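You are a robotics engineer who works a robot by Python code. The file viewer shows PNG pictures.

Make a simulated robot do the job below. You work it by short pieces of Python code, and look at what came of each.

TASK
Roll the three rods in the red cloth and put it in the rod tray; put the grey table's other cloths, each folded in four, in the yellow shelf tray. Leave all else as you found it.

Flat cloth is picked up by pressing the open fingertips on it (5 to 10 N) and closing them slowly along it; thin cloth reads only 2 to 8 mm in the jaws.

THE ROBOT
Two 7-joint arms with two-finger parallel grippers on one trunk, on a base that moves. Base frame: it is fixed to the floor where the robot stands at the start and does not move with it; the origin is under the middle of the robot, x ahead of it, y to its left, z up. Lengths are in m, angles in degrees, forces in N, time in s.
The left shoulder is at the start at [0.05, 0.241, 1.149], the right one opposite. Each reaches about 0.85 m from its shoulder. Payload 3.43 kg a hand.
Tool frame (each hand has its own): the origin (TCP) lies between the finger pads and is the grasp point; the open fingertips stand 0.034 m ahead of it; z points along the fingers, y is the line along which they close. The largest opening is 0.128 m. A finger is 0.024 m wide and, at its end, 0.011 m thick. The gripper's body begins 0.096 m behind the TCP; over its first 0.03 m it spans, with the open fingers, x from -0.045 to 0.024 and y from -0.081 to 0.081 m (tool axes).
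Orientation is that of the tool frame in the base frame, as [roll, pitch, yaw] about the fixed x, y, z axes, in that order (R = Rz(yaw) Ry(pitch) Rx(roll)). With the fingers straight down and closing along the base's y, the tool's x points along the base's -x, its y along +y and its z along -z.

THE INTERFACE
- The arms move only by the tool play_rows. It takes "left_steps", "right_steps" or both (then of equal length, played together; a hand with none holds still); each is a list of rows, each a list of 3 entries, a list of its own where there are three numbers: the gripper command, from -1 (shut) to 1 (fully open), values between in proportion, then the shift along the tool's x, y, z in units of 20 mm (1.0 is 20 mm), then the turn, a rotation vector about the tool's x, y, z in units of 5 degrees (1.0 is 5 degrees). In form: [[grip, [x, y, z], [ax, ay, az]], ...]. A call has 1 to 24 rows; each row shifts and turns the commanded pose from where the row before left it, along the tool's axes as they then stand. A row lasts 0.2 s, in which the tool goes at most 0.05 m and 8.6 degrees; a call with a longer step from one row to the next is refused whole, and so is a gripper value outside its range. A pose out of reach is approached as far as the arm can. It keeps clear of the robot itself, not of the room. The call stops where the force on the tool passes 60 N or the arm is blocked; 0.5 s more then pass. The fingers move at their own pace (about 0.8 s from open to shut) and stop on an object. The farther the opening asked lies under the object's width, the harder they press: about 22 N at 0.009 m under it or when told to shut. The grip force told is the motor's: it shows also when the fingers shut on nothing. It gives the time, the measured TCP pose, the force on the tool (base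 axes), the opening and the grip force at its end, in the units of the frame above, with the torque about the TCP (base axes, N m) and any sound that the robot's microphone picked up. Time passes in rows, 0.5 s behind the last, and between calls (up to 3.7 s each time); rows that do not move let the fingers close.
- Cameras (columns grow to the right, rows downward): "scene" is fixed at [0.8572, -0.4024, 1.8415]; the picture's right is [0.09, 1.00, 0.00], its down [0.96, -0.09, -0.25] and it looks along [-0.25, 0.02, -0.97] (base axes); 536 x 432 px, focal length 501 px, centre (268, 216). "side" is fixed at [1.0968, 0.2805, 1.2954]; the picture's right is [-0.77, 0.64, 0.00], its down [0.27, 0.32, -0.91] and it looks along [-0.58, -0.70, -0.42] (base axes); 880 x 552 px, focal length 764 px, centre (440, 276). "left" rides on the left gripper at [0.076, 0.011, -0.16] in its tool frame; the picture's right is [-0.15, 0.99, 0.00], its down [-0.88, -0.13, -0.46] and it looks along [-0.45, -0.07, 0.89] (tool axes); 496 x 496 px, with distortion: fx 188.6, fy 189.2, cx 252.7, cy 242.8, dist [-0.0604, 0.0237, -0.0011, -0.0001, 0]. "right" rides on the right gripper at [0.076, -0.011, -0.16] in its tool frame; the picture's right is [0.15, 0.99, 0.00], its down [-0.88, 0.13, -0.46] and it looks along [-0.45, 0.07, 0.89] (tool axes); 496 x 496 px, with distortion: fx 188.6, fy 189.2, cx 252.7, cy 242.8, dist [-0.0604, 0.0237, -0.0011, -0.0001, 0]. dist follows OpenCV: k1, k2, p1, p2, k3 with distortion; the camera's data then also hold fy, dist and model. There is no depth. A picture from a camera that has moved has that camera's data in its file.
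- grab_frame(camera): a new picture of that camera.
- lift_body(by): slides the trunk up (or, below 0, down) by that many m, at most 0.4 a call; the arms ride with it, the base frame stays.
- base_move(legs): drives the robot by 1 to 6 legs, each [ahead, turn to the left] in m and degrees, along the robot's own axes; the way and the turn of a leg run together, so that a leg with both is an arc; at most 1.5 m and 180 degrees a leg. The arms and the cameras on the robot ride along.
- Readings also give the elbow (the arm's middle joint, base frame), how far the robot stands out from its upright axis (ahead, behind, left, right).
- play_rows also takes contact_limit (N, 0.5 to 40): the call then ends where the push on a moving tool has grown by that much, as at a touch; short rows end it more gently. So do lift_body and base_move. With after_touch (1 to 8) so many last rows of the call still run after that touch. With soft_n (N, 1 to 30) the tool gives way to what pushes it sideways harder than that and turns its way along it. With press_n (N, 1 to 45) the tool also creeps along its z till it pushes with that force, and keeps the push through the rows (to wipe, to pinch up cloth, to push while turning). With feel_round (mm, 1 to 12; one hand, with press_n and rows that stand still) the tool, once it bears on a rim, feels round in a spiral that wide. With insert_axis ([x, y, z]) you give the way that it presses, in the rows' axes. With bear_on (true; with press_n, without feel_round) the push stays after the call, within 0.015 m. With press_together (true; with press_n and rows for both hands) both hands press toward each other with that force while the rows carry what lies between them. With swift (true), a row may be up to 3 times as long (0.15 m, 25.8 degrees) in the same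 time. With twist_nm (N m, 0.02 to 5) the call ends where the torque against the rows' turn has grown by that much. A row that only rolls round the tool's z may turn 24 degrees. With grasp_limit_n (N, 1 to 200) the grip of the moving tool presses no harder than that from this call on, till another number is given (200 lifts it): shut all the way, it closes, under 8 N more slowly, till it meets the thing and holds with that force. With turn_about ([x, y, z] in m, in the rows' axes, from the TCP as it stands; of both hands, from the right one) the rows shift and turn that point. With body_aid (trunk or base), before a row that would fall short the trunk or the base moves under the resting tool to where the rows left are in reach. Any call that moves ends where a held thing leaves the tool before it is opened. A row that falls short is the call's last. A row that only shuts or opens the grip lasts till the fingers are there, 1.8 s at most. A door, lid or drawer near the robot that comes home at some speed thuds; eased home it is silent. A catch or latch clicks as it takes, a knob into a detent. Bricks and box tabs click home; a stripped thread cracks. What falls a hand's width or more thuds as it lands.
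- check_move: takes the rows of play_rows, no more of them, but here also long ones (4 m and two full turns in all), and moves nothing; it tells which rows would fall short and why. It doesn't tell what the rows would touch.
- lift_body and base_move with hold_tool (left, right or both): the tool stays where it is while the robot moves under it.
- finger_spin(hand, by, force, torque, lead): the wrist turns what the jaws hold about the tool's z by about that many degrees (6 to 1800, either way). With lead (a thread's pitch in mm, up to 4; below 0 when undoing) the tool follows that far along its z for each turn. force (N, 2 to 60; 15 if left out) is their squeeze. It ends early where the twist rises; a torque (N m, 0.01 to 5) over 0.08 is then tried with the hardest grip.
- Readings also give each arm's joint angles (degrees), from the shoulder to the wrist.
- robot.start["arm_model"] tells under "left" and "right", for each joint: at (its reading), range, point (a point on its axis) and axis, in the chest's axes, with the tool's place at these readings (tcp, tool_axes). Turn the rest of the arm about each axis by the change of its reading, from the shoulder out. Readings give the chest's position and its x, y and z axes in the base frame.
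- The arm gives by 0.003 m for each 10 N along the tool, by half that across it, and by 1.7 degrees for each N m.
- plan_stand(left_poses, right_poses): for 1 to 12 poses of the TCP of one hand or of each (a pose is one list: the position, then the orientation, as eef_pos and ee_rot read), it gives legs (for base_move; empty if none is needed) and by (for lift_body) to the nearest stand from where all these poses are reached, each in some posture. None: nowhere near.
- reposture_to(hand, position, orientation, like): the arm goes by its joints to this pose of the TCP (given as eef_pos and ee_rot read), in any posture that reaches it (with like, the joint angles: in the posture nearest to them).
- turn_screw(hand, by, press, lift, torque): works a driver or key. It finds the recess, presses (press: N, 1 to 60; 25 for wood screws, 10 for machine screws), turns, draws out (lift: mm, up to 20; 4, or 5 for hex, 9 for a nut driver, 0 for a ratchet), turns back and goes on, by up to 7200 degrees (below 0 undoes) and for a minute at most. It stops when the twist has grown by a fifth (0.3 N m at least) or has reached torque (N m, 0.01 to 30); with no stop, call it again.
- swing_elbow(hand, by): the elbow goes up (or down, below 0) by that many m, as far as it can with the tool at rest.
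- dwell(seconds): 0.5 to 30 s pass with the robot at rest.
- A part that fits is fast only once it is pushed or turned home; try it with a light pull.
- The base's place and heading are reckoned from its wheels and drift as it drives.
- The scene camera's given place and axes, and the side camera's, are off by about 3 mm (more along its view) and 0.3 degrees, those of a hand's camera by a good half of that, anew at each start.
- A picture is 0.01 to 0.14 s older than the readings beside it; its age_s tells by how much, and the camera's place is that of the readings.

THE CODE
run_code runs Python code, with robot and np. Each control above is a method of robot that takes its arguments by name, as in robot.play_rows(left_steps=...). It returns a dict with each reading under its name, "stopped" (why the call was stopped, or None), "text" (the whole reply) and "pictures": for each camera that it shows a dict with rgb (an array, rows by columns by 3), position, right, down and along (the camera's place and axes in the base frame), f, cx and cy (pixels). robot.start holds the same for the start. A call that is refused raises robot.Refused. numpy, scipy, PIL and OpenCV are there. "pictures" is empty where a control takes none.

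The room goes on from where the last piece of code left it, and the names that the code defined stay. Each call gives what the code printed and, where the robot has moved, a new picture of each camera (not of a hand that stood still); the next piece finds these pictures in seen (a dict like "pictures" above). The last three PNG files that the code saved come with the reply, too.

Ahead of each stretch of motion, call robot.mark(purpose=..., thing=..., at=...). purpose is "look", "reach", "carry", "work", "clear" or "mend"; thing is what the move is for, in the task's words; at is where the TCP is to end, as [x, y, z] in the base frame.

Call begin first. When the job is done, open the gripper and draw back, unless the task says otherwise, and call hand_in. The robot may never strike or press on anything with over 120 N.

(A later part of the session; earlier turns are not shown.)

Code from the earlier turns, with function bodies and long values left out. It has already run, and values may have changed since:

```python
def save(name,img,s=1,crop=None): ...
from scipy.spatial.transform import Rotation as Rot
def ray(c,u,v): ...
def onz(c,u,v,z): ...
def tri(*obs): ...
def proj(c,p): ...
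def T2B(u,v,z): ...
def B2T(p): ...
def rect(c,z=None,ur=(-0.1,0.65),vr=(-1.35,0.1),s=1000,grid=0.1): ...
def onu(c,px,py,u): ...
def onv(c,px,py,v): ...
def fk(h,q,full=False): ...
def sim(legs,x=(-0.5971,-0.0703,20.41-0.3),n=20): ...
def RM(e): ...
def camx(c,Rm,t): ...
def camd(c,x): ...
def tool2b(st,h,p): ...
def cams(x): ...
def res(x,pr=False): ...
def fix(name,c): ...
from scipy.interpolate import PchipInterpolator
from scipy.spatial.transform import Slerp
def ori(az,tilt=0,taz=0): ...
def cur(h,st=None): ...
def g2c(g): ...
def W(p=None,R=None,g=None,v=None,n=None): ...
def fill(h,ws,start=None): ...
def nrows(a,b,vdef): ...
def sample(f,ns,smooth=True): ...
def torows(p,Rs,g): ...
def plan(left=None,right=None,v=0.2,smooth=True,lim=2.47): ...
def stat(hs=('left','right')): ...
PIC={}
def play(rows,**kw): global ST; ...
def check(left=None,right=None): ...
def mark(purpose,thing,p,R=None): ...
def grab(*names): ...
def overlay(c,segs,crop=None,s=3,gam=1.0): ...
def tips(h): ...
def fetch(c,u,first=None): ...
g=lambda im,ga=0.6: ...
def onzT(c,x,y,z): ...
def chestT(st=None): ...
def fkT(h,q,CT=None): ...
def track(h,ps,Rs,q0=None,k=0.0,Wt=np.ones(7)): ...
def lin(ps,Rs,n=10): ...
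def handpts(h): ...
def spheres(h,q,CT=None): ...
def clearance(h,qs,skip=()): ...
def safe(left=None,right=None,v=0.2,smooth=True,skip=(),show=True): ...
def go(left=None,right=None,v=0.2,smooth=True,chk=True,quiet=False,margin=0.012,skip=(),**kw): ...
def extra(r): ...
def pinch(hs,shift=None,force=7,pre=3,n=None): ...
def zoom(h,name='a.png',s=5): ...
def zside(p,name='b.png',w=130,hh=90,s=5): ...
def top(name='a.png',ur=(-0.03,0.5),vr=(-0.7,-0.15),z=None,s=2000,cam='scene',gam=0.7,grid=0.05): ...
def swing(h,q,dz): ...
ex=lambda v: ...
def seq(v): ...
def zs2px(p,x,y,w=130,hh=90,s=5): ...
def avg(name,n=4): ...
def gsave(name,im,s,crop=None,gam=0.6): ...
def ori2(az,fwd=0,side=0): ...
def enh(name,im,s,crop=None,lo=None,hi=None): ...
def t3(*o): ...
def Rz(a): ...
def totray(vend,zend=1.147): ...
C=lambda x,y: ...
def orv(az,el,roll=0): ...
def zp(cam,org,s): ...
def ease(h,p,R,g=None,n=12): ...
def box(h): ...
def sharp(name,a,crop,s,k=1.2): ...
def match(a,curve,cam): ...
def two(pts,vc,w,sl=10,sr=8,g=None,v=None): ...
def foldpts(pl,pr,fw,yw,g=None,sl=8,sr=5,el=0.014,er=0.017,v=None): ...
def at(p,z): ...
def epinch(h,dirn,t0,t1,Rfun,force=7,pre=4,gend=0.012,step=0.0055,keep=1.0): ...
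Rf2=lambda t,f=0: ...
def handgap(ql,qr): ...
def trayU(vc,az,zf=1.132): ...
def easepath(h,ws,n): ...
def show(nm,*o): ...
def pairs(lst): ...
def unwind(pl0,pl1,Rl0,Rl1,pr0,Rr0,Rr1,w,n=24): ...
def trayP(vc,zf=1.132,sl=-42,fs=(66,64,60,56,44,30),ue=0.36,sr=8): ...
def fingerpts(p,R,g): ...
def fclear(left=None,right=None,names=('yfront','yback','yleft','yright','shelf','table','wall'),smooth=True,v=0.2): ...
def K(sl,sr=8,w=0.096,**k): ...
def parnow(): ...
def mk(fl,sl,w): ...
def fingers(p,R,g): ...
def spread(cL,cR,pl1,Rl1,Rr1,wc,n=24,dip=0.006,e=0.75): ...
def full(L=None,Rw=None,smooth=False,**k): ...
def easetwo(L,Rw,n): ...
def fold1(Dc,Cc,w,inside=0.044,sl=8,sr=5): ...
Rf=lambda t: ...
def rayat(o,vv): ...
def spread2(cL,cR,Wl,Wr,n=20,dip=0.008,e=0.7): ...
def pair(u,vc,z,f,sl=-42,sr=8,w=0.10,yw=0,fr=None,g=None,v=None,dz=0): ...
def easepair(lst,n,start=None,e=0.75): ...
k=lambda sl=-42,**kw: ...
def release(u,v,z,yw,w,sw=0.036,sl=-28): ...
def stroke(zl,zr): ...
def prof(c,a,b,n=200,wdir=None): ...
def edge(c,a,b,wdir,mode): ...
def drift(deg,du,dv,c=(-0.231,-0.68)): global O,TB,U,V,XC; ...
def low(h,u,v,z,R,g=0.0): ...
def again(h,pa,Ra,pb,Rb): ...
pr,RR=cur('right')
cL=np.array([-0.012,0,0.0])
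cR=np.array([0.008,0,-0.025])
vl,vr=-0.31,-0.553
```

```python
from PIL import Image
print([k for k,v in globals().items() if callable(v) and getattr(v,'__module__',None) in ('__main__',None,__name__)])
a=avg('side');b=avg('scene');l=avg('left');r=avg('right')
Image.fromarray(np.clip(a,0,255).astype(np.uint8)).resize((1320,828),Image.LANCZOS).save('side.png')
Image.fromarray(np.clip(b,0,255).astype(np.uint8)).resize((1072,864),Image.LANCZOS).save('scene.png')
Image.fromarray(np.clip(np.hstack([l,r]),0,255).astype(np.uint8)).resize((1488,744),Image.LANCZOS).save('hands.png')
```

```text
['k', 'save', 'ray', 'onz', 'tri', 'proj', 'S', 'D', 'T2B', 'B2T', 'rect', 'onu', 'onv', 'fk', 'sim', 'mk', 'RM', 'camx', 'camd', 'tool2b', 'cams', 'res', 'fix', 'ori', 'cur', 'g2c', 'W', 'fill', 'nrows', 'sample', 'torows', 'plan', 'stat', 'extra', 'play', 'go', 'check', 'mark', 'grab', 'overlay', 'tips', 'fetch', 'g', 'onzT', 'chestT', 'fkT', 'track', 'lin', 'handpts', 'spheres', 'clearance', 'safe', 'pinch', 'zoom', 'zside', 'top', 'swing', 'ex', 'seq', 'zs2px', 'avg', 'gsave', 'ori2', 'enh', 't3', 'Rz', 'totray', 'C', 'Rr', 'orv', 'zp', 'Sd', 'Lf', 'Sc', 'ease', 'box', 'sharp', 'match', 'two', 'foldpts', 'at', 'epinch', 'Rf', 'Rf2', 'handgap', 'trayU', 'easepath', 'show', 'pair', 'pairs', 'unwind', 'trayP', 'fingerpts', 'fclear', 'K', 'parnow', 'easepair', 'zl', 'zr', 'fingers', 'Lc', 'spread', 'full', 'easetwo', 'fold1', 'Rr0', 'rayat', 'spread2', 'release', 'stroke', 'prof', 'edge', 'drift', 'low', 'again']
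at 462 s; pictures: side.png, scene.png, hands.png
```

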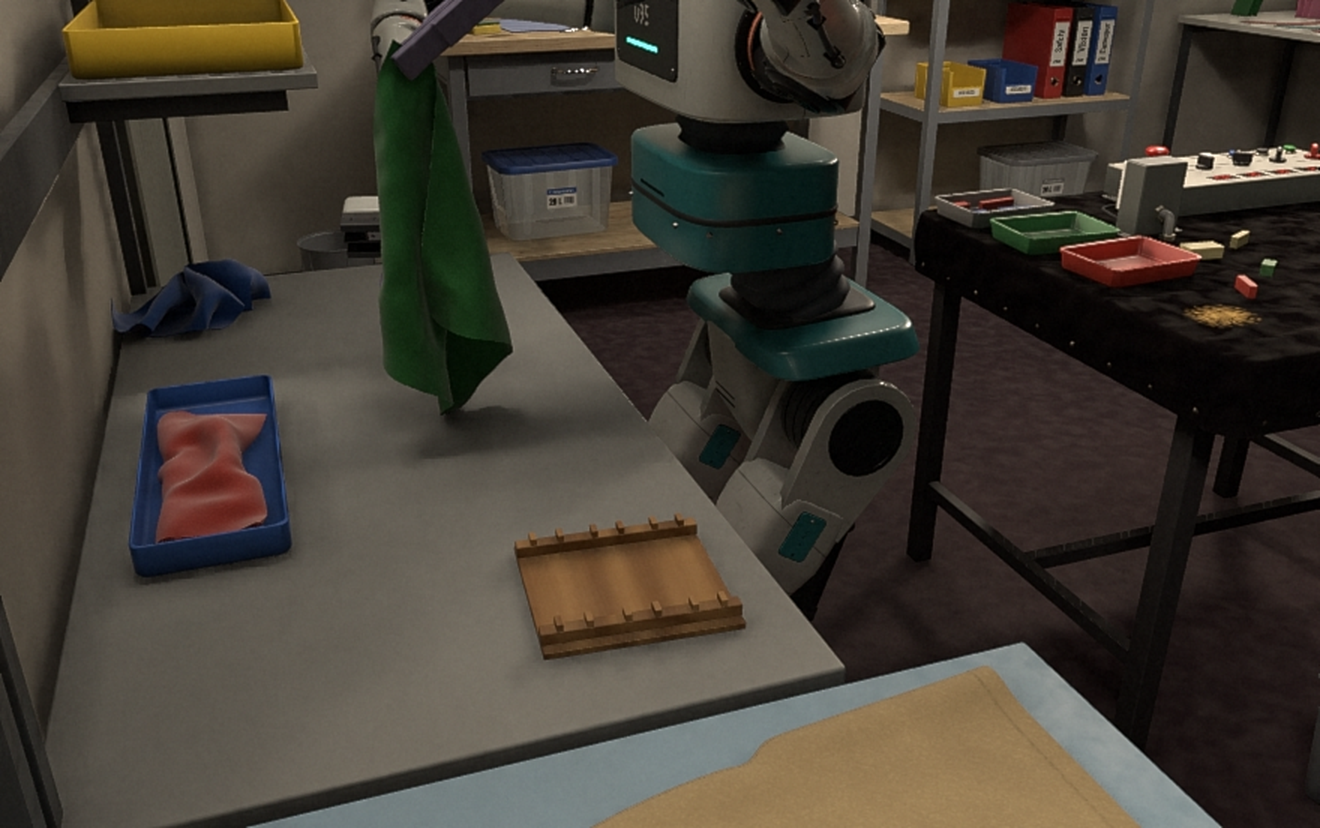

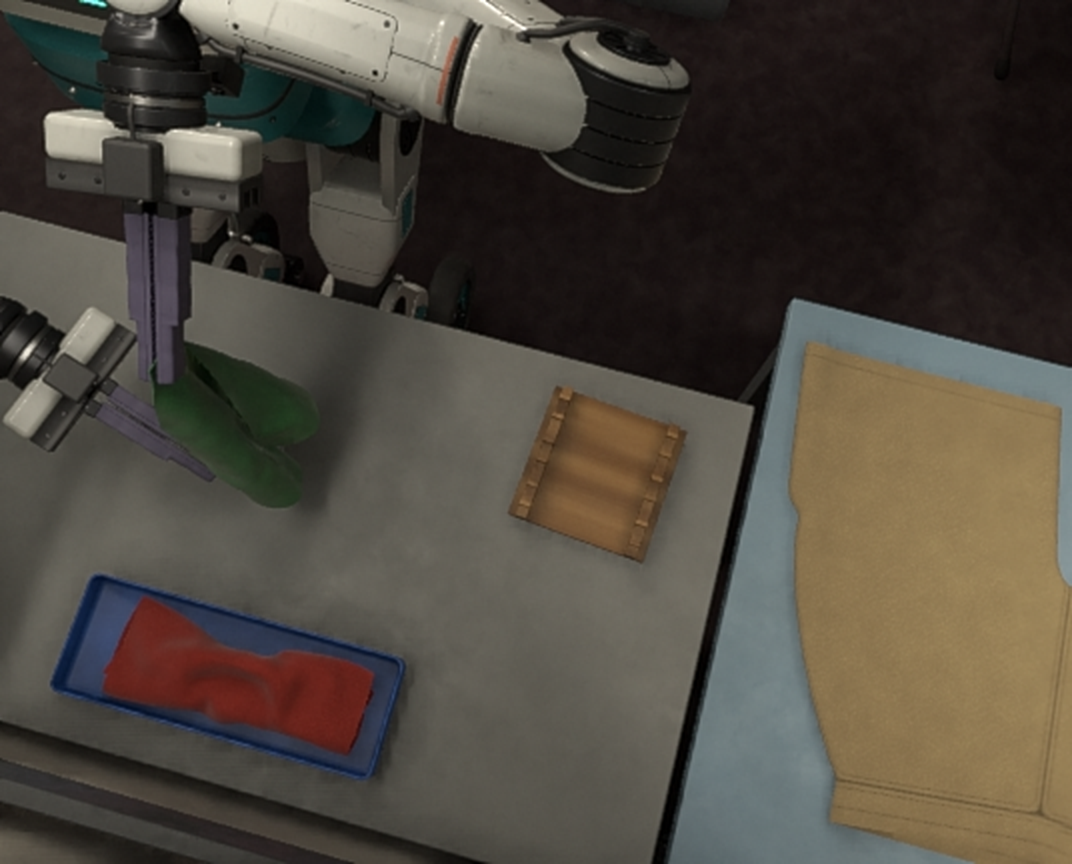

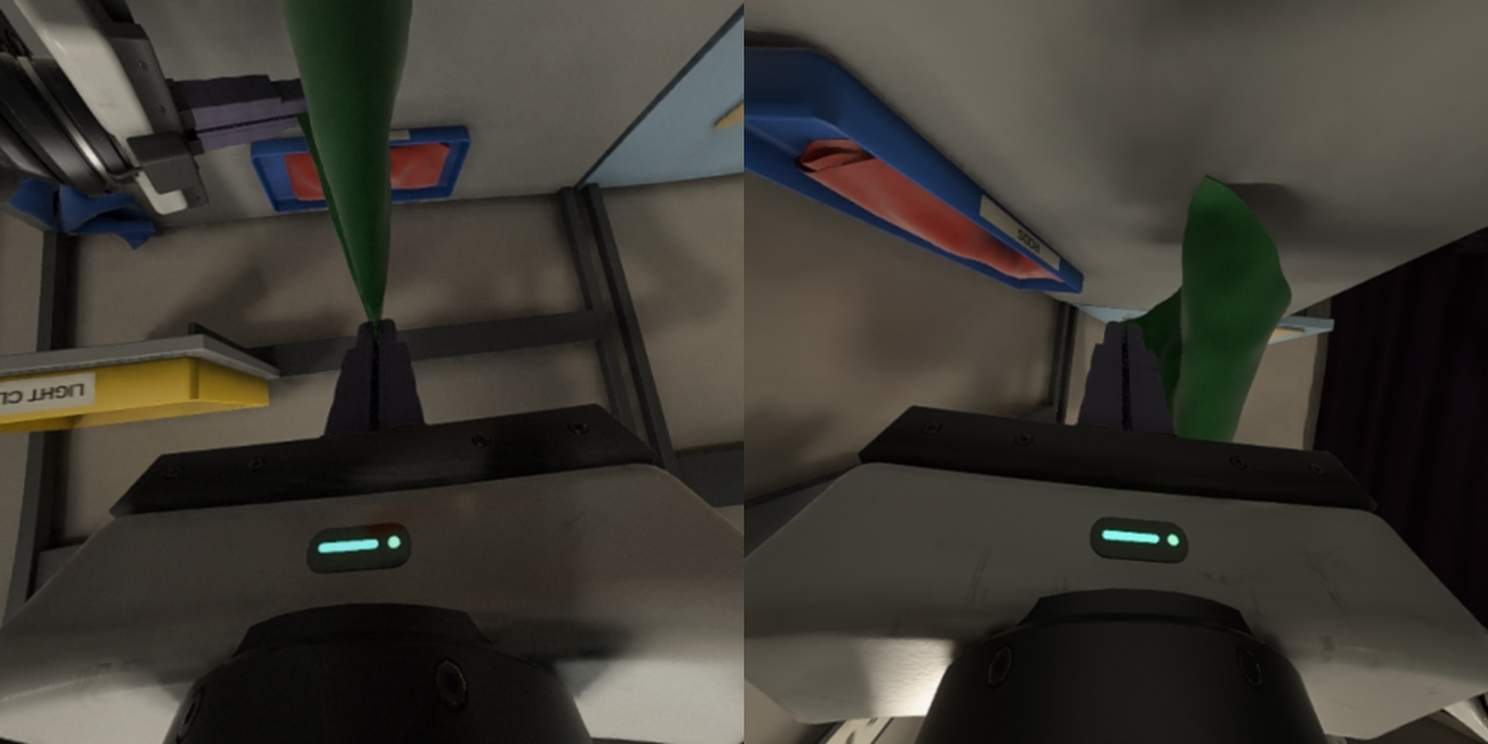

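```python
cL=np.array([-0.012,0,0]);cR=np.array([0.008,0,-0.025])
def RL(yaw,side,fwd=0): return Rz(yaw)@ori2(-180,fwd,side)
def cpath(keys,n,e=0.75):
    "keys: (cornerL,RL,cornerR,RR[,g]); one eased pass from the present pose, the corners interpolated"
    (pl,Rl),(pr,Rr_)=cur('left'),cur('right')
    ks=[(pl+Rl@cL,Rl,pr+Rr_@cR,Rr_)]+list(keys)
    A=np.array([k[0] for k in ks],float);B=np.array([k[2] for k in ks],float)
    d=np.maximum(np.linalg.norm(np.diff(A,axis=0),axis=1),np.linalg.norm(np.diff(B,axis=0),axis=1))+1e-4;t=np.r_[0,np.cumsum(d)]/d.sum();t[-1]=1
    s=np.arange(1,n+1)/n;s=np.clip(s-np.sin(2*np.pi*s)/(2*np.pi)*e,0,1)
    a=PchipInterpolator(t,A)(s);b=PchipInterpolator(t,B)(s);ra=Slerp(t,Rot.from_matrix([k[1] for k in ks]))(s).as_matrix();rb=Slerp(t,Rot.from_matrix([k[3] for k in ks]))(s).as_matrix()
    print('corner distances',np.linalg.norm(a-b,axis=1).round(3))
    return [W(a[i]-ra[i]@cL,ra[i],n=1) for i in range(n)],[W(b[i]-rb[i]@cR,rb[i],n=1) for i in range(n)]
def spread3(a1,Rl1,Rr1,wc,n=24,bow=(-0.05,0.0,0),dip=0.006,e=0.7):
    (pl0,Rl0),(pr0,Rr0_)=cur('left'),cur('right');a0=pl0+Rl0@cL;b0=pr0+Rr0_@cR;a1=np.array(a1)
    s=np.arange(1,n+1)/n;s=np.clip(s-np.sin(2*np.pi*s)/(2*np.pi)*e,0,1);d0=b0-a0;d1=np.array([0,-wc,0]);L=[];Rw=[]
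    sl=Slerp([0,1],Rot.from_matrix([Rl0,Rl1]));sr=Slerp([0,1],Rot.from_matrix([Rr0_,Rr1]))
    ax=np.cross(d0,d1);ang=np.arctan2(np.linalg.norm(ax),d0@d1);ax/=np.linalg.norm(ax);print('corner distance now',np.linalg.norm(d0).round(3))
    for a in s:
        P=a0+(a1-a0)*a+np.array(bow)*np.sin(np.pi*a);d=Rot.from_rotvec(ax*ang*a).apply(d0/np.linalg.norm(d0))*(np.linalg.norm(d0)*(1-a)+wc*a-dip*np.sin(np.pi*a))
        Rl=sl(a).as_matrix();Rr_=sr(a).as_matrix();L.append(W(P-Rl@cL,Rl,n=1));Rw.append(W(P+d-Rr_@cR,Rr_,n=1))
    return L,Rw
UF=0.205;vl=-0.318;wc=0.25
for yaw,side in [(35,-48),(45,-45),(40,-40)]:
    print('----',yaw,side)
    L,Rw=spread3((UF,vl,1.105),RL(yaw,side),ori2(-90,0,7),wc,bow=(-0.055,0.01,0))
    full(L,Rw)
    lay=[(-0.01,1.082,-1),(-0.041,1.062,-4),(-0.078,1.025,-8),(-0.114,0.981,-11),(-0.137,0.949,-13),(-0.105,0.935,-14),(-0.075,0.906,-14),(-0.055,0.872,-13),(-0.048,0.841,-12)]
    L2=[W(np.array((UF+du+(0.0 if i<5 else 0.009*(i-4)),vl,z-(0 if i<5 else 0.004*(i-4))))-RL(yaw,side)@cL,RL(yaw,side),n=2) for i,(du,z,f) in enumerate(lay)]
    R2=[W(np.array((UF+du,vl-wc,z))-ori2(-90,f,7)@cR,ori2(-90,f,7),n=2) for du,z,f in lay]
    safe(L+L2,Rw+R2,smooth=False)
    check([L[7],L[15],L[-1]]+L2,[Rw[7],Rw[15],Rw[-1]]+R2)
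```

```text
---- 35 -48
corner distance now 0.26
left 24 rows; end q [ 103.   95.  -76.  105.  -52.   79. -129.] elbow [-0.19 -0.13  1.15] {}
right 24 rows; end q [ 135.  -11. -119.   62.  151.  -79.  -32.] elbow [ 0.04 -0.84  1.36] {'shelf': (0.022, 15, 'hand'), 'bracket': (0.054, 15, 'hand'), 'yfront': (0.025, 17, 'hand'), 'yleft': (0.025, 17, 'hand')}
24 rows: every row is in reach
handgap 0.205
left 42 rows; end q [  91.   96. -119.  106.  -43.   39. -170.] elbow [-0.2  -0.13  1.14] {'table': (0.053, 41, 'hand'), 'rack': (0.025, 41, 'hand')}
right 42 rows; end q [ 105.  -11. -124.   73.  133.  -59.  -24.] elbow [ 0.11 -0.84  1.22] {'shelf': (0.022, 15, 'hand'), 'bracket': (0.053, 41, 'hand'), 'yfront': (0.025, 17, 'hand'), 'yleft': (0.025, 17, 'hand')}
every row is in reach
---- 45 -45
corner distance now 0.26
left 24 rows; end q [ 104.   96.  -75.  112.  -61.   77. -114.] elbow [-0.2  -0.13  1.15] {}
right 24 rows; end q [ 135.  -11. -119.   62.  151.  -79.  -32.] elbow [ 0.04 -0.84  1.36] {'shelf': (0.022, 15, 'hand'), 'bracket': (0.054, 15, 'hand'), 'yfront': (0.025, 17, 'hand'), 'yleft': (0.025, 17, 'hand')}
24 rows: every row is in reach
handgap 0.205
left 42 rows; end q [  91.  100. -118.  115.  -62.   31. -146.] elbow [-0.22 -0.13  1.14] {'rack': (0.033, 41, 'hand')}
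right 42 rows; end q [ 105.  -11. -124.   73.  133.  -59.  -24.] elbow [ 0.11 -0.84  1.22] {'shelf': (0.022, 15, 'hand'), 'bracket': (0.053, 41, 'hand'), 'yfront': (0.025, 17, 'hand'), 'yleft': (0.025, 17, 'hand')}
every row is in reach
---- 40 -40
corner distance now 0.26
left 24 rows; end q [ 104.   90.  -73.  107.  -61.   84. -117.] elbow [-0.17 -0.13  1.16] {}
right 24 rows; end q [ 135.  -11. -119.   62.  151.  -79.  -32.] elbow [ 0.04 -0.84  1.36] {'shelf': (0.022, 15, 'hand'), 'bracket': (0.054, 15, 'hand'), 'yfront': (0.025, 17, 'hand'), 'yleft': (0.025, 17, 'hand')}
24 rows: every row is in reach
handgap 0.203
left 42 rows; end q [  85.   96. -109.  113.  -65.   38. -144.] elbow [-0.2  -0.13  1.15] {'rack': (0.045, 41, 'hand')}
right 42 rows; end q [ 105.  -11. -124.   73.  133.  -59.  -24.] elbow [ 0.11 -0.84  1.22] {'shelf': (0.022, 15, 'hand'), 'bracket': (0.053, 41, 'hand'), 'yfront': (0.025, 17, 'hand'), 'yleft': (0.025, 17, 'hand')}
every row is in reach
at 462 s; pictures: scene, side
```

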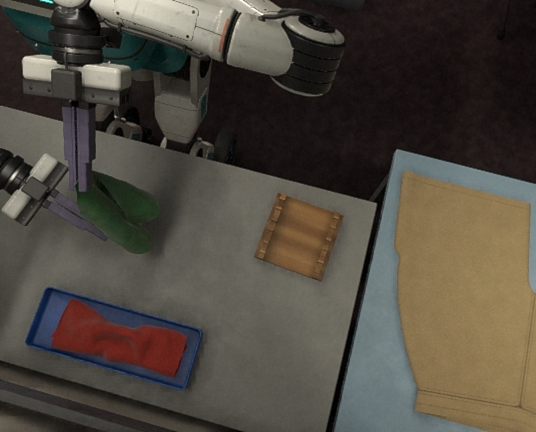

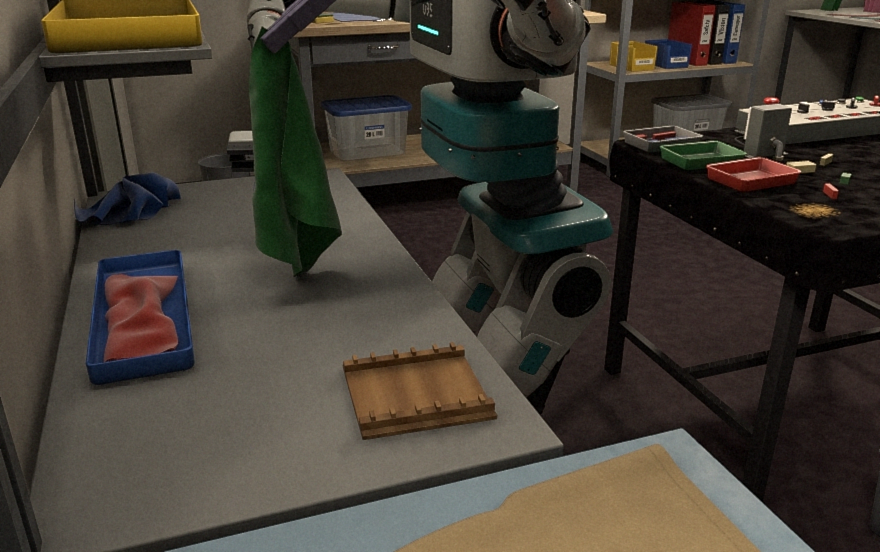

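```python
UF=0.205;vl=-0.316;wc=0.255
RLg=RL(40,-46)
L,Rw=spread3((UF,vl,1.105),RLg,ori2(-90,0,7),wc,bow=(-0.062,0.012,0),dip=0.008)
full(L,Rw)
mark('work','green cloth',L[-1]['p'],L[-1]['R'])
r=go(L,Rw,smooth=False)
a=avg('side');l=avg('left');rr=avg('right')
gsave('s.png',a,2,(150,0,550,380),0.7)
gsave('h.png',np.hstack([l,rr]),1.5,None,0.7)
```

```text
corner distance now 0.26
left 24 rows; end q [ 104.   95.  -76.  108.  -57.   78. -122.] elbow [-0.19 -0.13  1.15] {}
right 24 rows; end q [ 136.  -11. -120.   63.  151.  -79.  -32.] elbow [ 0.04 -0.84  1.36] {'shelf': (0.026, 15, 'hand'), 'bracket': (0.058, 15, 'hand'), 'yfront': (0.027, 17, 'hand'), 'yleft': (0.027, 17, 'hand')}
24 rows: every row is in reach
handgap 0.205
left tip [ 0.196  -0.3231  1.1044] z [ 0.46 -0.55 -0.69] x [-0.77 -0.64 -0.  ] gap 0.002 gf 21.8 F [-1.4  0.5  0.7] q [110.1, 95.0, -81.5, 108.0, -57.1, 78.6, -121.7] elb [-0.19 -0.13  1.15]
right tip [ 0.2034 -0.559   1.0813] z [ 0.    0.12 -0.99] x [ 0.   -0.99 -0.12] gap 0.002 gf 21.8 F [-1.2 -0.2 -0.6] q [129.7, -8.5, -109.2, 62.6, 138.7, -83.1, -26.3] elb [ 0.06 -0.85  1.34]
at 468 s; pictures: scene, right, left, side, s.png, h.png
```

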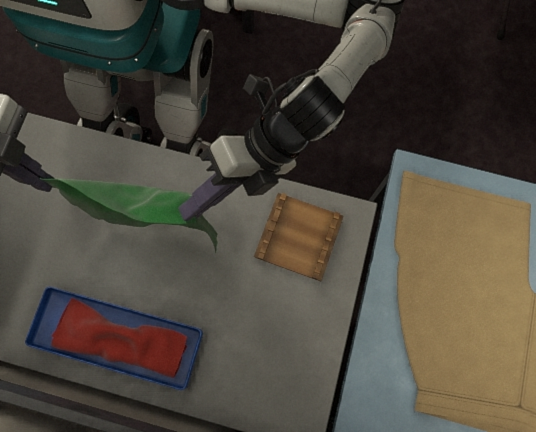

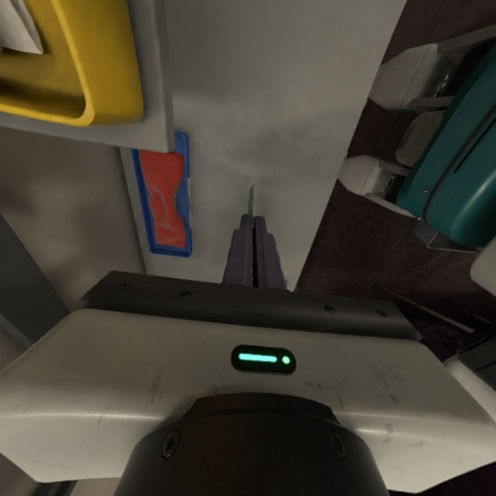

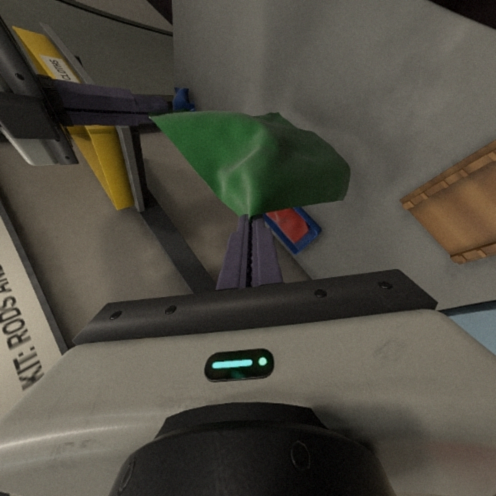

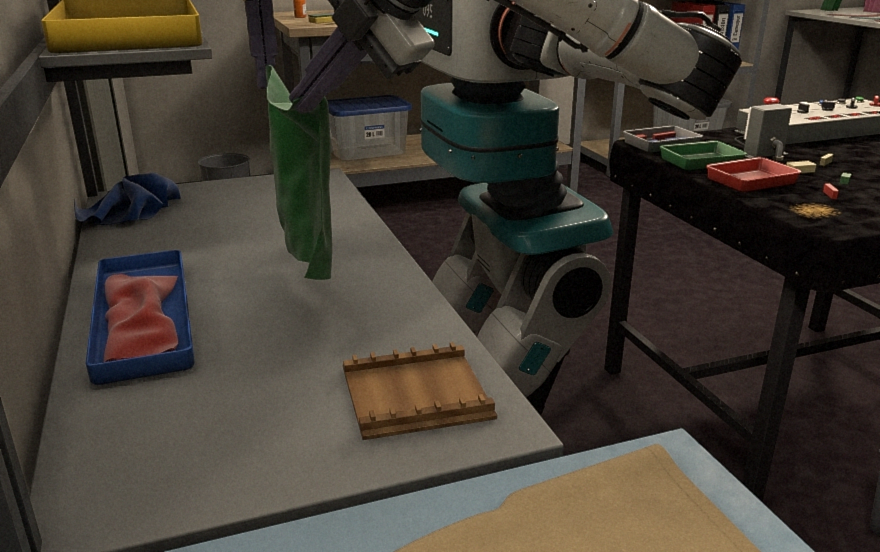

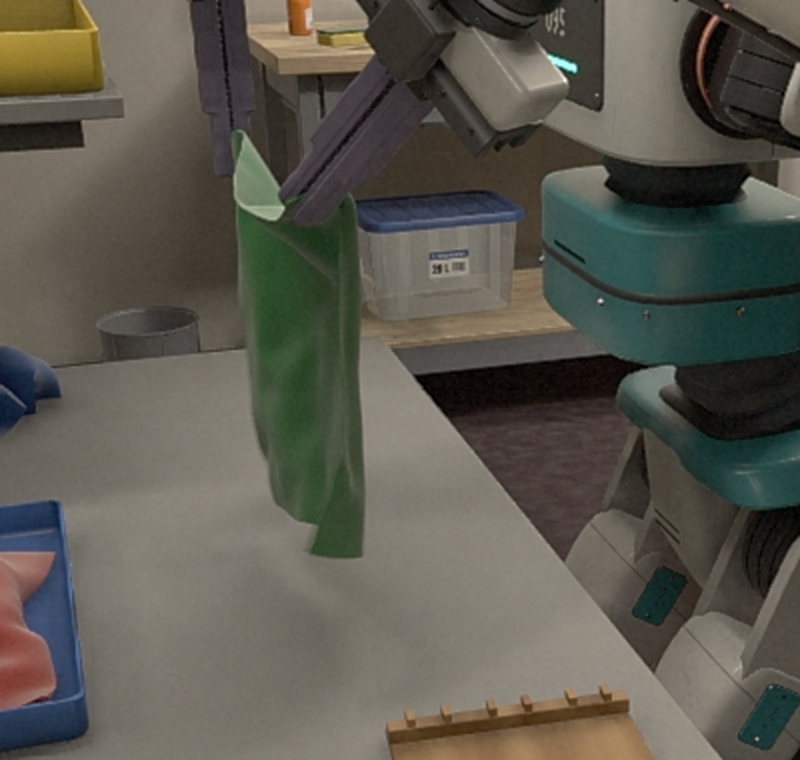

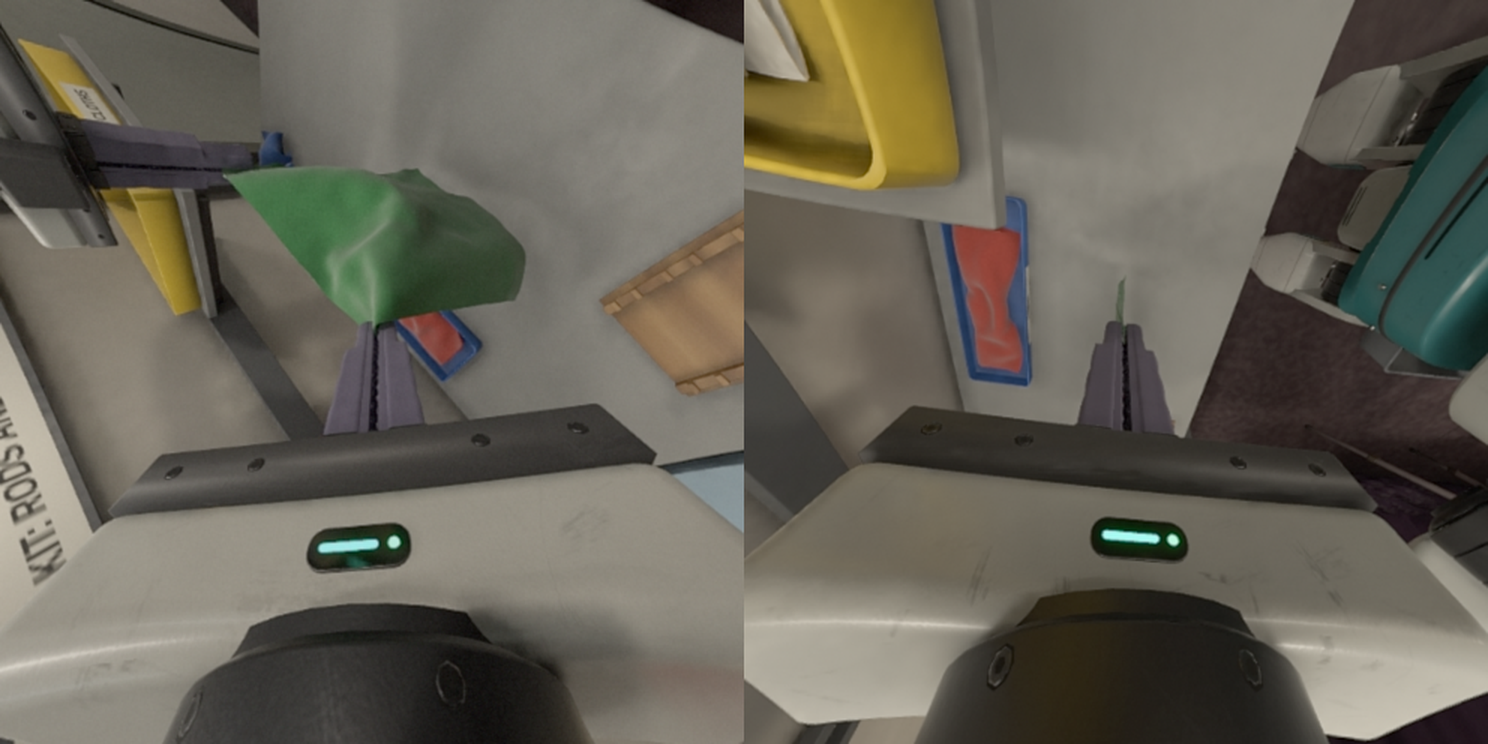

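```python
sc=avg('scene');gsave('sc.png',sc,5,(30,150,250,280),0.6)
gsave('sd.png',PIC['side']['rgb'],5,(250,160,370,300),0.6)
gsave('lf.png',PIC['left']['rgb'],4,(130,80,380,250),0.6)
```

```text
at 468 s; pictures: sc.png, sd.png, lf.png
```

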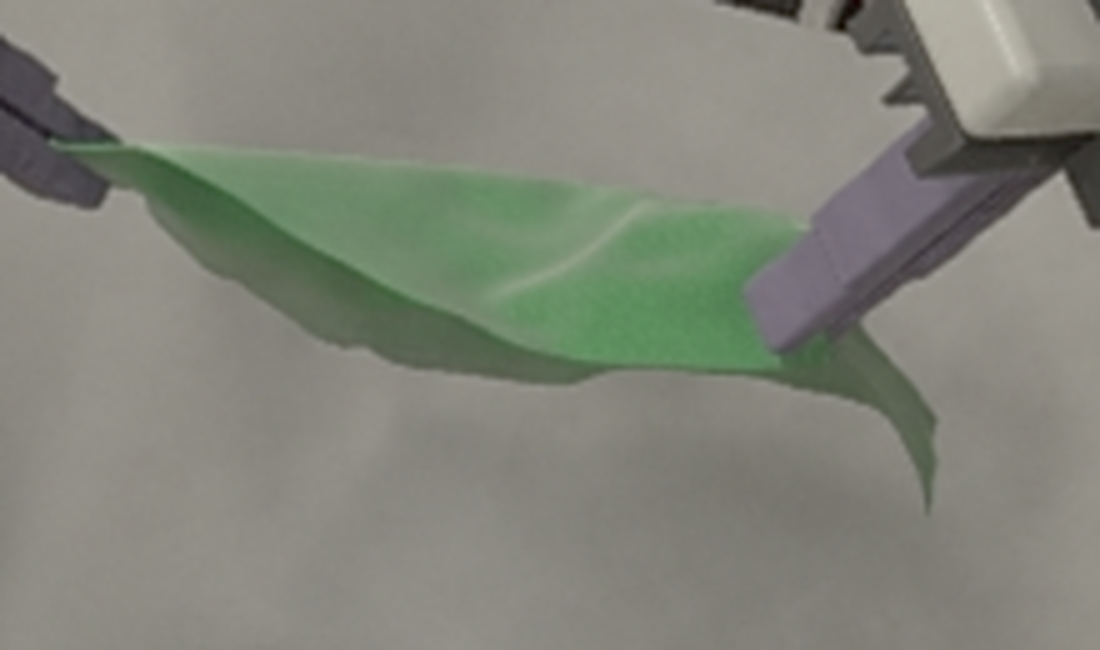

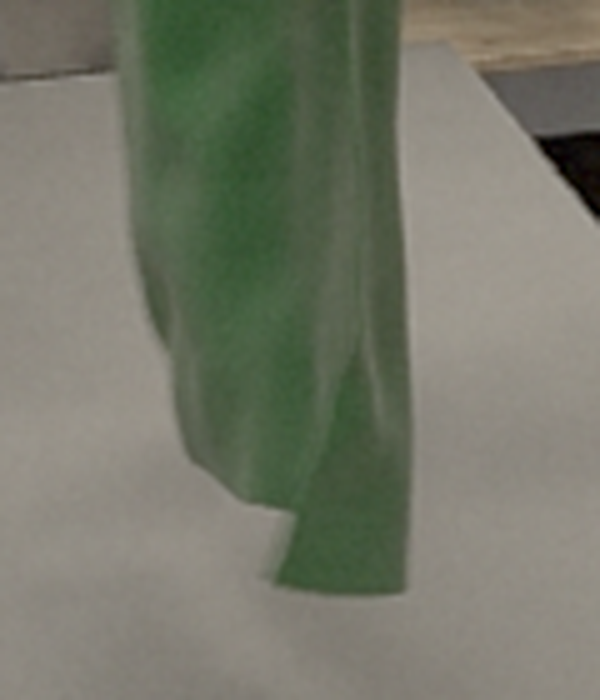

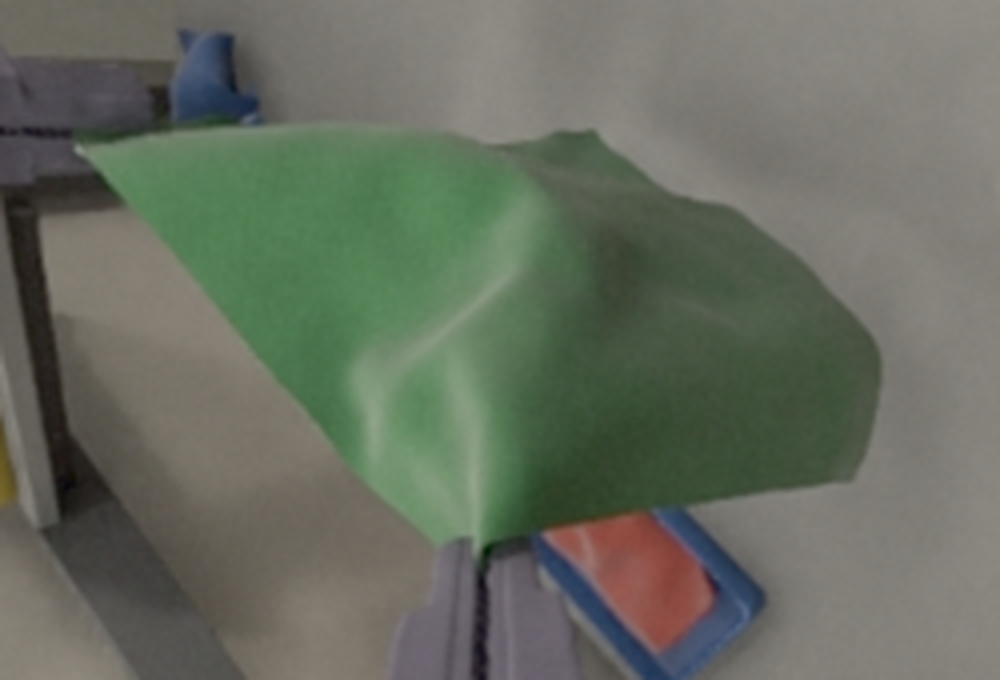

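```python
Sc=zp('scene',(30,150),5);Sd=zp('side',(250,160),5);Lf=zp('left',(130,80),4)
print('LL corner',t3(Sc(928,515),Sd(270,585)),t3(Sc(928,515),Sd(270,585),Lf(850,480)))
print('LR corner?',match(Lf(595,131),[(130,190),(150,205),(200,260),(340,345)],Sc), t3(Lf(595,131),Sd(168,350)))
print('edge pt',match(Sd(190,458),[(150,205),(200,260),(340,345),(420,370),(570,383)],Sc))
print('edge pt',match(Sd(245,502),[(340,345),(420,370),(570,383),(780,375)],Sc))
print('edge pt',match(Sd(405,592),[(780,375),(880,400),(935,425),(860,325)],Sc))
# right camera: lower right corner
print(t3(Lf(595,131),('right',253,185)))
print('top edge',[match(Lf(*q),[(130,148),(300,240),(420,305),(580,360),(780,368)],Sc) for q in [(150,230),(280,385),(380,490)]])
```

```text
LL corner (array([ 0.213 , -0.291 ,  0.8956]), np.float64(0.0004)) (array([ 0.2133, -0.293 ,  0.8954]), np.float64(0.0025))
LR corner? (array([ 0.2023, -0.5522,  0.8244]), np.float64(0.0082), array([340., 345.])) (array([ 0.1973, -0.5198,  0.8668]), np.float64(0.0093))
edge pt (array([ 0.2006, -0.5272,  0.8337]), np.float64(0.0), array([405., 365.]))
edge pt (array([ 0.1932, -0.4675,  0.8424]), np.float64(0.0001), array([543., 381.]))
edge pt (array([ 0.1674, -0.3597,  0.8564]), np.float64(0.0001), array([807., 382.]))
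(array([ 0.2005, -0.5327,  0.8388]), np.float64(0.0015))
top edge [(array([ 0.2063, -0.4963,  1.1099]), np.float64(0.0001), array([223., 198.])), (array([ 0.2208, -0.4303,  1.0989]), np.float64(0.0004), array([420., 305.])), (array([ 0.2232, -0.3791,  1.0932]), np.float64(0.0002), array([580., 360.]))]
at 468 s; pictures: none, as the robot has not moved
```

```python
UF=0.208
lay=[(-0.012,1.084,-1,0.7),(-0.041,1.062,-4,1),(-0.078,1.025,-8,1),(-0.114,0.981,-11,1),(-0.138,0.947,-13,1)]
keys=[((UF+du+0.022*k,vl-0.004*k,z-0.040*k),RL(40-3*k,-46),(UF+du,vl-wc,z),ori2(-90,f,7)) for du,z,f,k in lay]
L,Rw=cpath(keys,16)
full(L,Rw)
mark('work','green cloth',L[-1]['p'],L[-1]['R'])
r=go(L,Rw,smooth=False)
a=avg('side');sc=avg('scene');l=avg('left');rr=avg('right')
gsave('s.png',a,3,(220,100,500,340),0.7)
gsave('t.png',rect(PIC['scene'],ur=(-0.02,0.34),vr=(-0.66,-0.2),s=2000,grid=0.05),1,None,0.7)
gsave('h.png',np.hstack([l,rr]),1.5,None,0.7)
```

```text
corner distances [0.254 0.254 0.254 0.254 0.254 0.255 0.255 0.255 0.255 0.255 0.255 0.255 0.255 0.255 0.255 0.255]
left 16 rows; end q [  92.  122. -103.  127.  -57.   55. -154.] elbow [-0.33 -0.17  1.14] {}
right 16 rows; end q [ 114.   -3. -107.   93.  128.  -66.   -5.] elbow [ 0.1  -0.88  1.27] {'shelf': (0.044, 6, 'hand'), 'yfront': (0.043, 4, 'hand'), 'yleft': (0.043, 4, 'hand')}
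16 rows: every row is in reach
handgap 0.184
left tip [ 0.0827 -0.3281  0.9076] z [ 0.43 -0.58 -0.69] x [-0.8 -0.6  0. ] gap 0.002 gf 21.6 F [-2.1  0.1  2. ] q [101.1, 123.5, -108.0, 126.8, -60.8, 59.2, -150.9] elb [-0.33 -0.17  1.12]
right tip [ 0.0655 -0.5601  0.9237] z [-0.22  0.12 -0.97] x [-0.03 -0.99 -0.12] gap 0.002 gf 21.7 F [-2.2 -1.  -0.2] q [118.5, -5.1, -111.3, 93.4, 134.4, -61.5, -8.3] elb [ 0.09 -0.87  1.29]
at 472 s; pictures: scene, right, left, side, s.png, t.png, h.png
```

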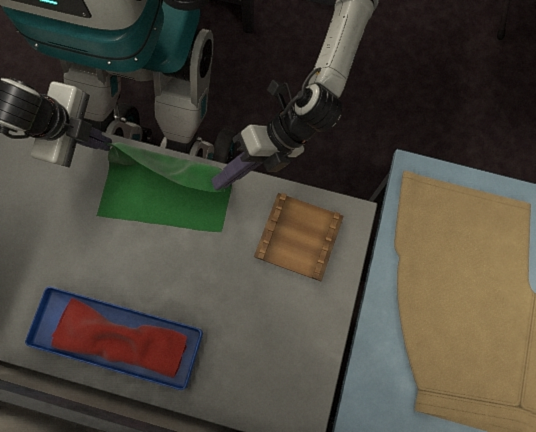

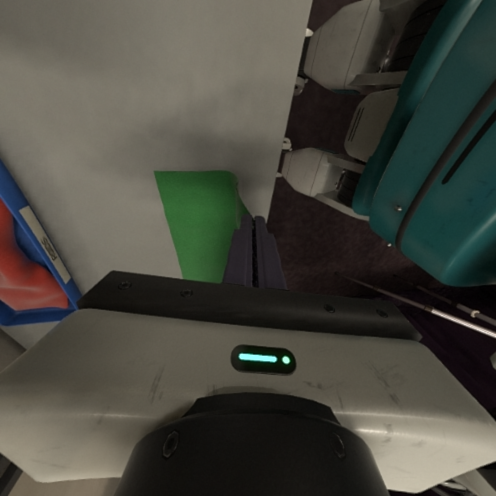

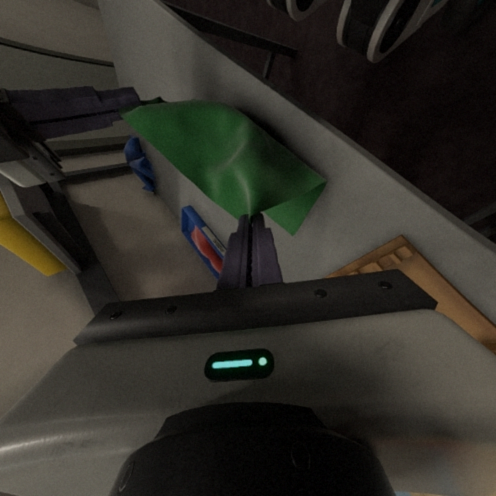

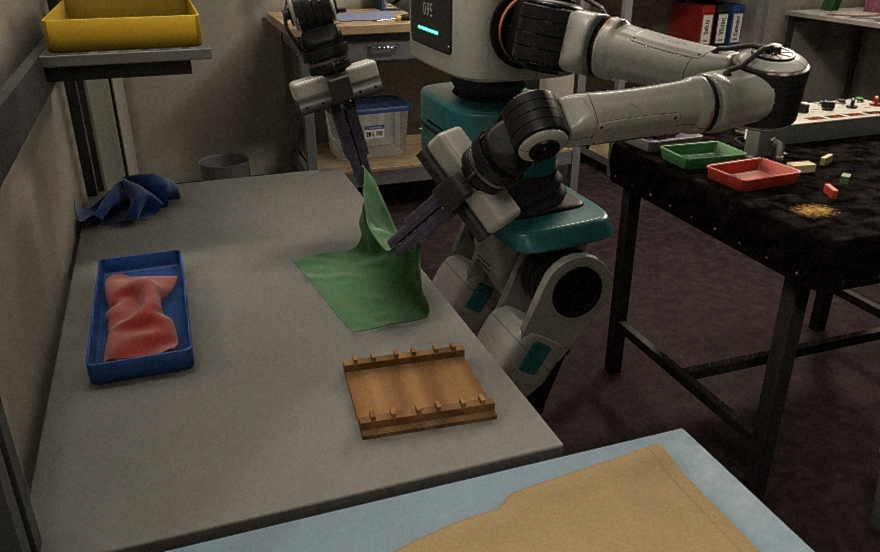

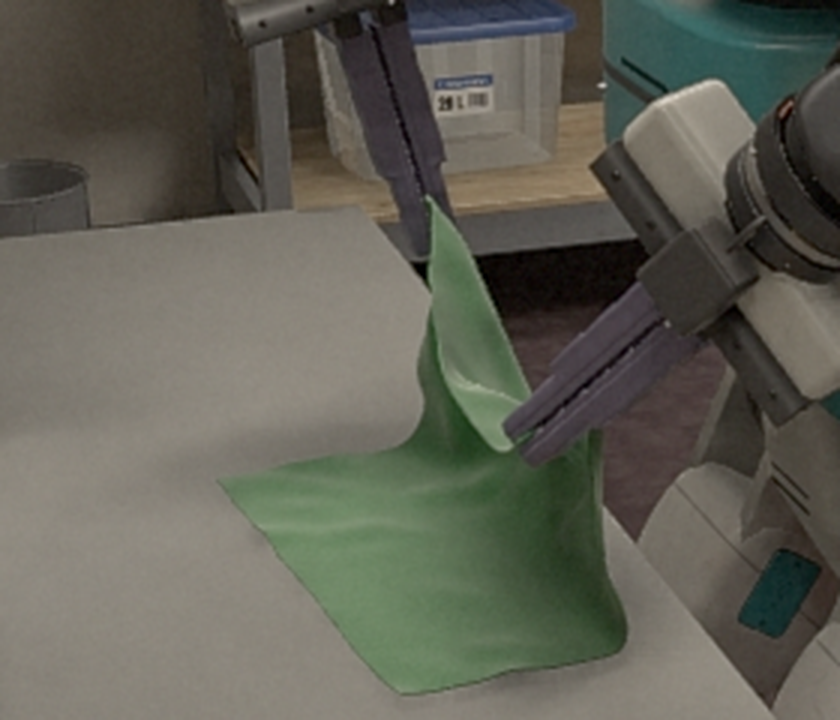

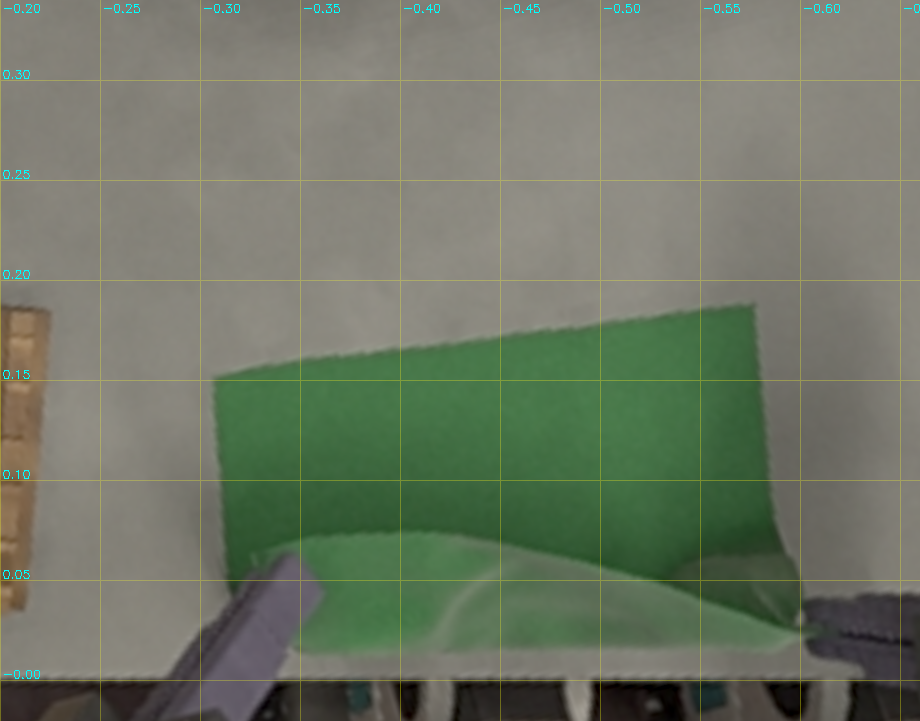

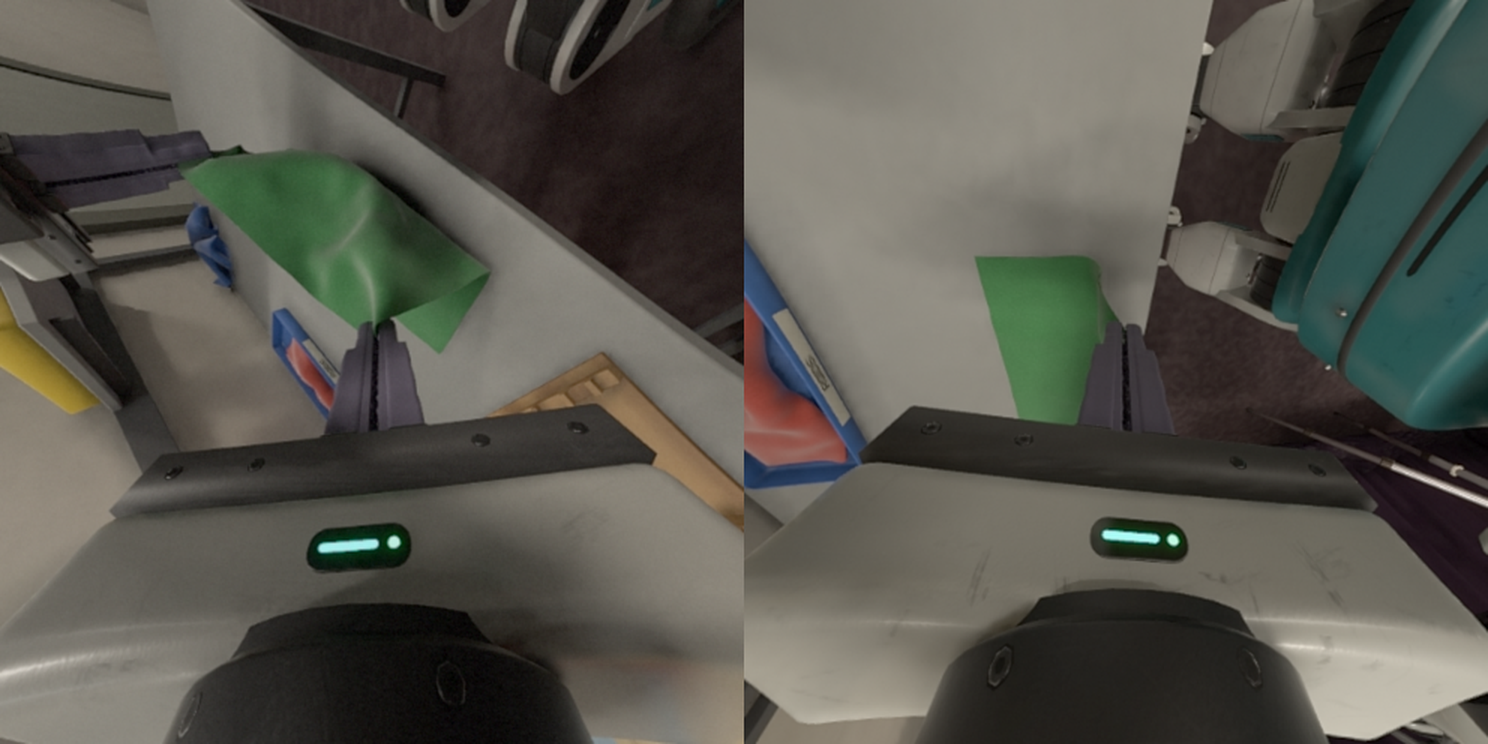

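```python
Dc=np.array([0.152,-0.307]);Cc=np.array([0.188,-0.577]);d=Dc-Cc;yw=np.degrees(np.arctan2(-d[0],d[1]));nn=Rz(yw)[:2,0];tt=Rz(yw)[:2,1];H=0.136
SL=Dc-H*nn;SR=Cc-H*nn;zt=0.7995
def PLc(s,t,h): return np.r_[SL+s*nn+t*tt,zt+h]
def RRg(f,k=1,sr=5): return Rz(yw*k)@ori2(-90,f,sr)
def PRc(s,t,h,Rm): return np.r_[SR+s*nn+(t+0.011)*tt,zt+h]+Rm@cR      # corner for a tip at (s,h)
keys=[]
for (sr_,tr_,hr,f,k),(sl_,tl_,hl,yl) in zip([(0.016,0.017,0.113,-15,0.3),(0.04,0.013,0.104,-18,0.6),(0.068,0.010,0.08,-19,0.9),(0.087,0.008,0.05,-18,1),(0.092,0.007,0.0185,-17,1)],
        [(0.069,-0.006,0.087,39),(0.085,-0.007,0.072,41),(0.107,-0.007,0.053,42),(0.122,-0.007,0.035,42),(0.128,-0.007,0.019,42)]):
    Rm=RRg(f,k);keys.append((PLc(sl_,tl_,hl),RL(yl,-46),PRc(sr_,tr_,hr,Rm),Rm))
L,Rw=cpath(keys,15)
full(L,Rw);fclear(L,Rw,smooth=False)
print(L[-1]['p'],Rw[-1]['p'])
```

```text
corner distances [0.255 0.256 0.257 0.258 0.26  0.261 0.261 0.261 0.261 0.261 0.261 0.26  0.26  0.26  0.26 ]
left 15 rows; end q [  97.  109. -124.  117.  -60.   36. -156.] elbow [-0.27 -0.14  1.13] {'table': (0.051, 14, 'hand'), 'rack': (0.024, 14, 'hand')}
right 15 rows; end q [  94.  -10. -112.   66.  122.  -75.  -29.] elbow [ 0.12 -0.85  1.17] {'shelf': (0.02, 11, 'arm'), 'bracket': (0.047, 12, 'hand'), 'yfront': (0.033, 9, 'arm'), 'yleft': (0.033, 9, 'arm')}
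15 rows: every row is in reach
handgap 0.185
fingers {'left': {'table': (0.0131, 15)}, 'right': {'table': (0.0163, 15)}}
[ 0.1361 -0.323   0.8185] [ 0.142 -0.565  0.818]
at 472 s; pictures: scene, side
```

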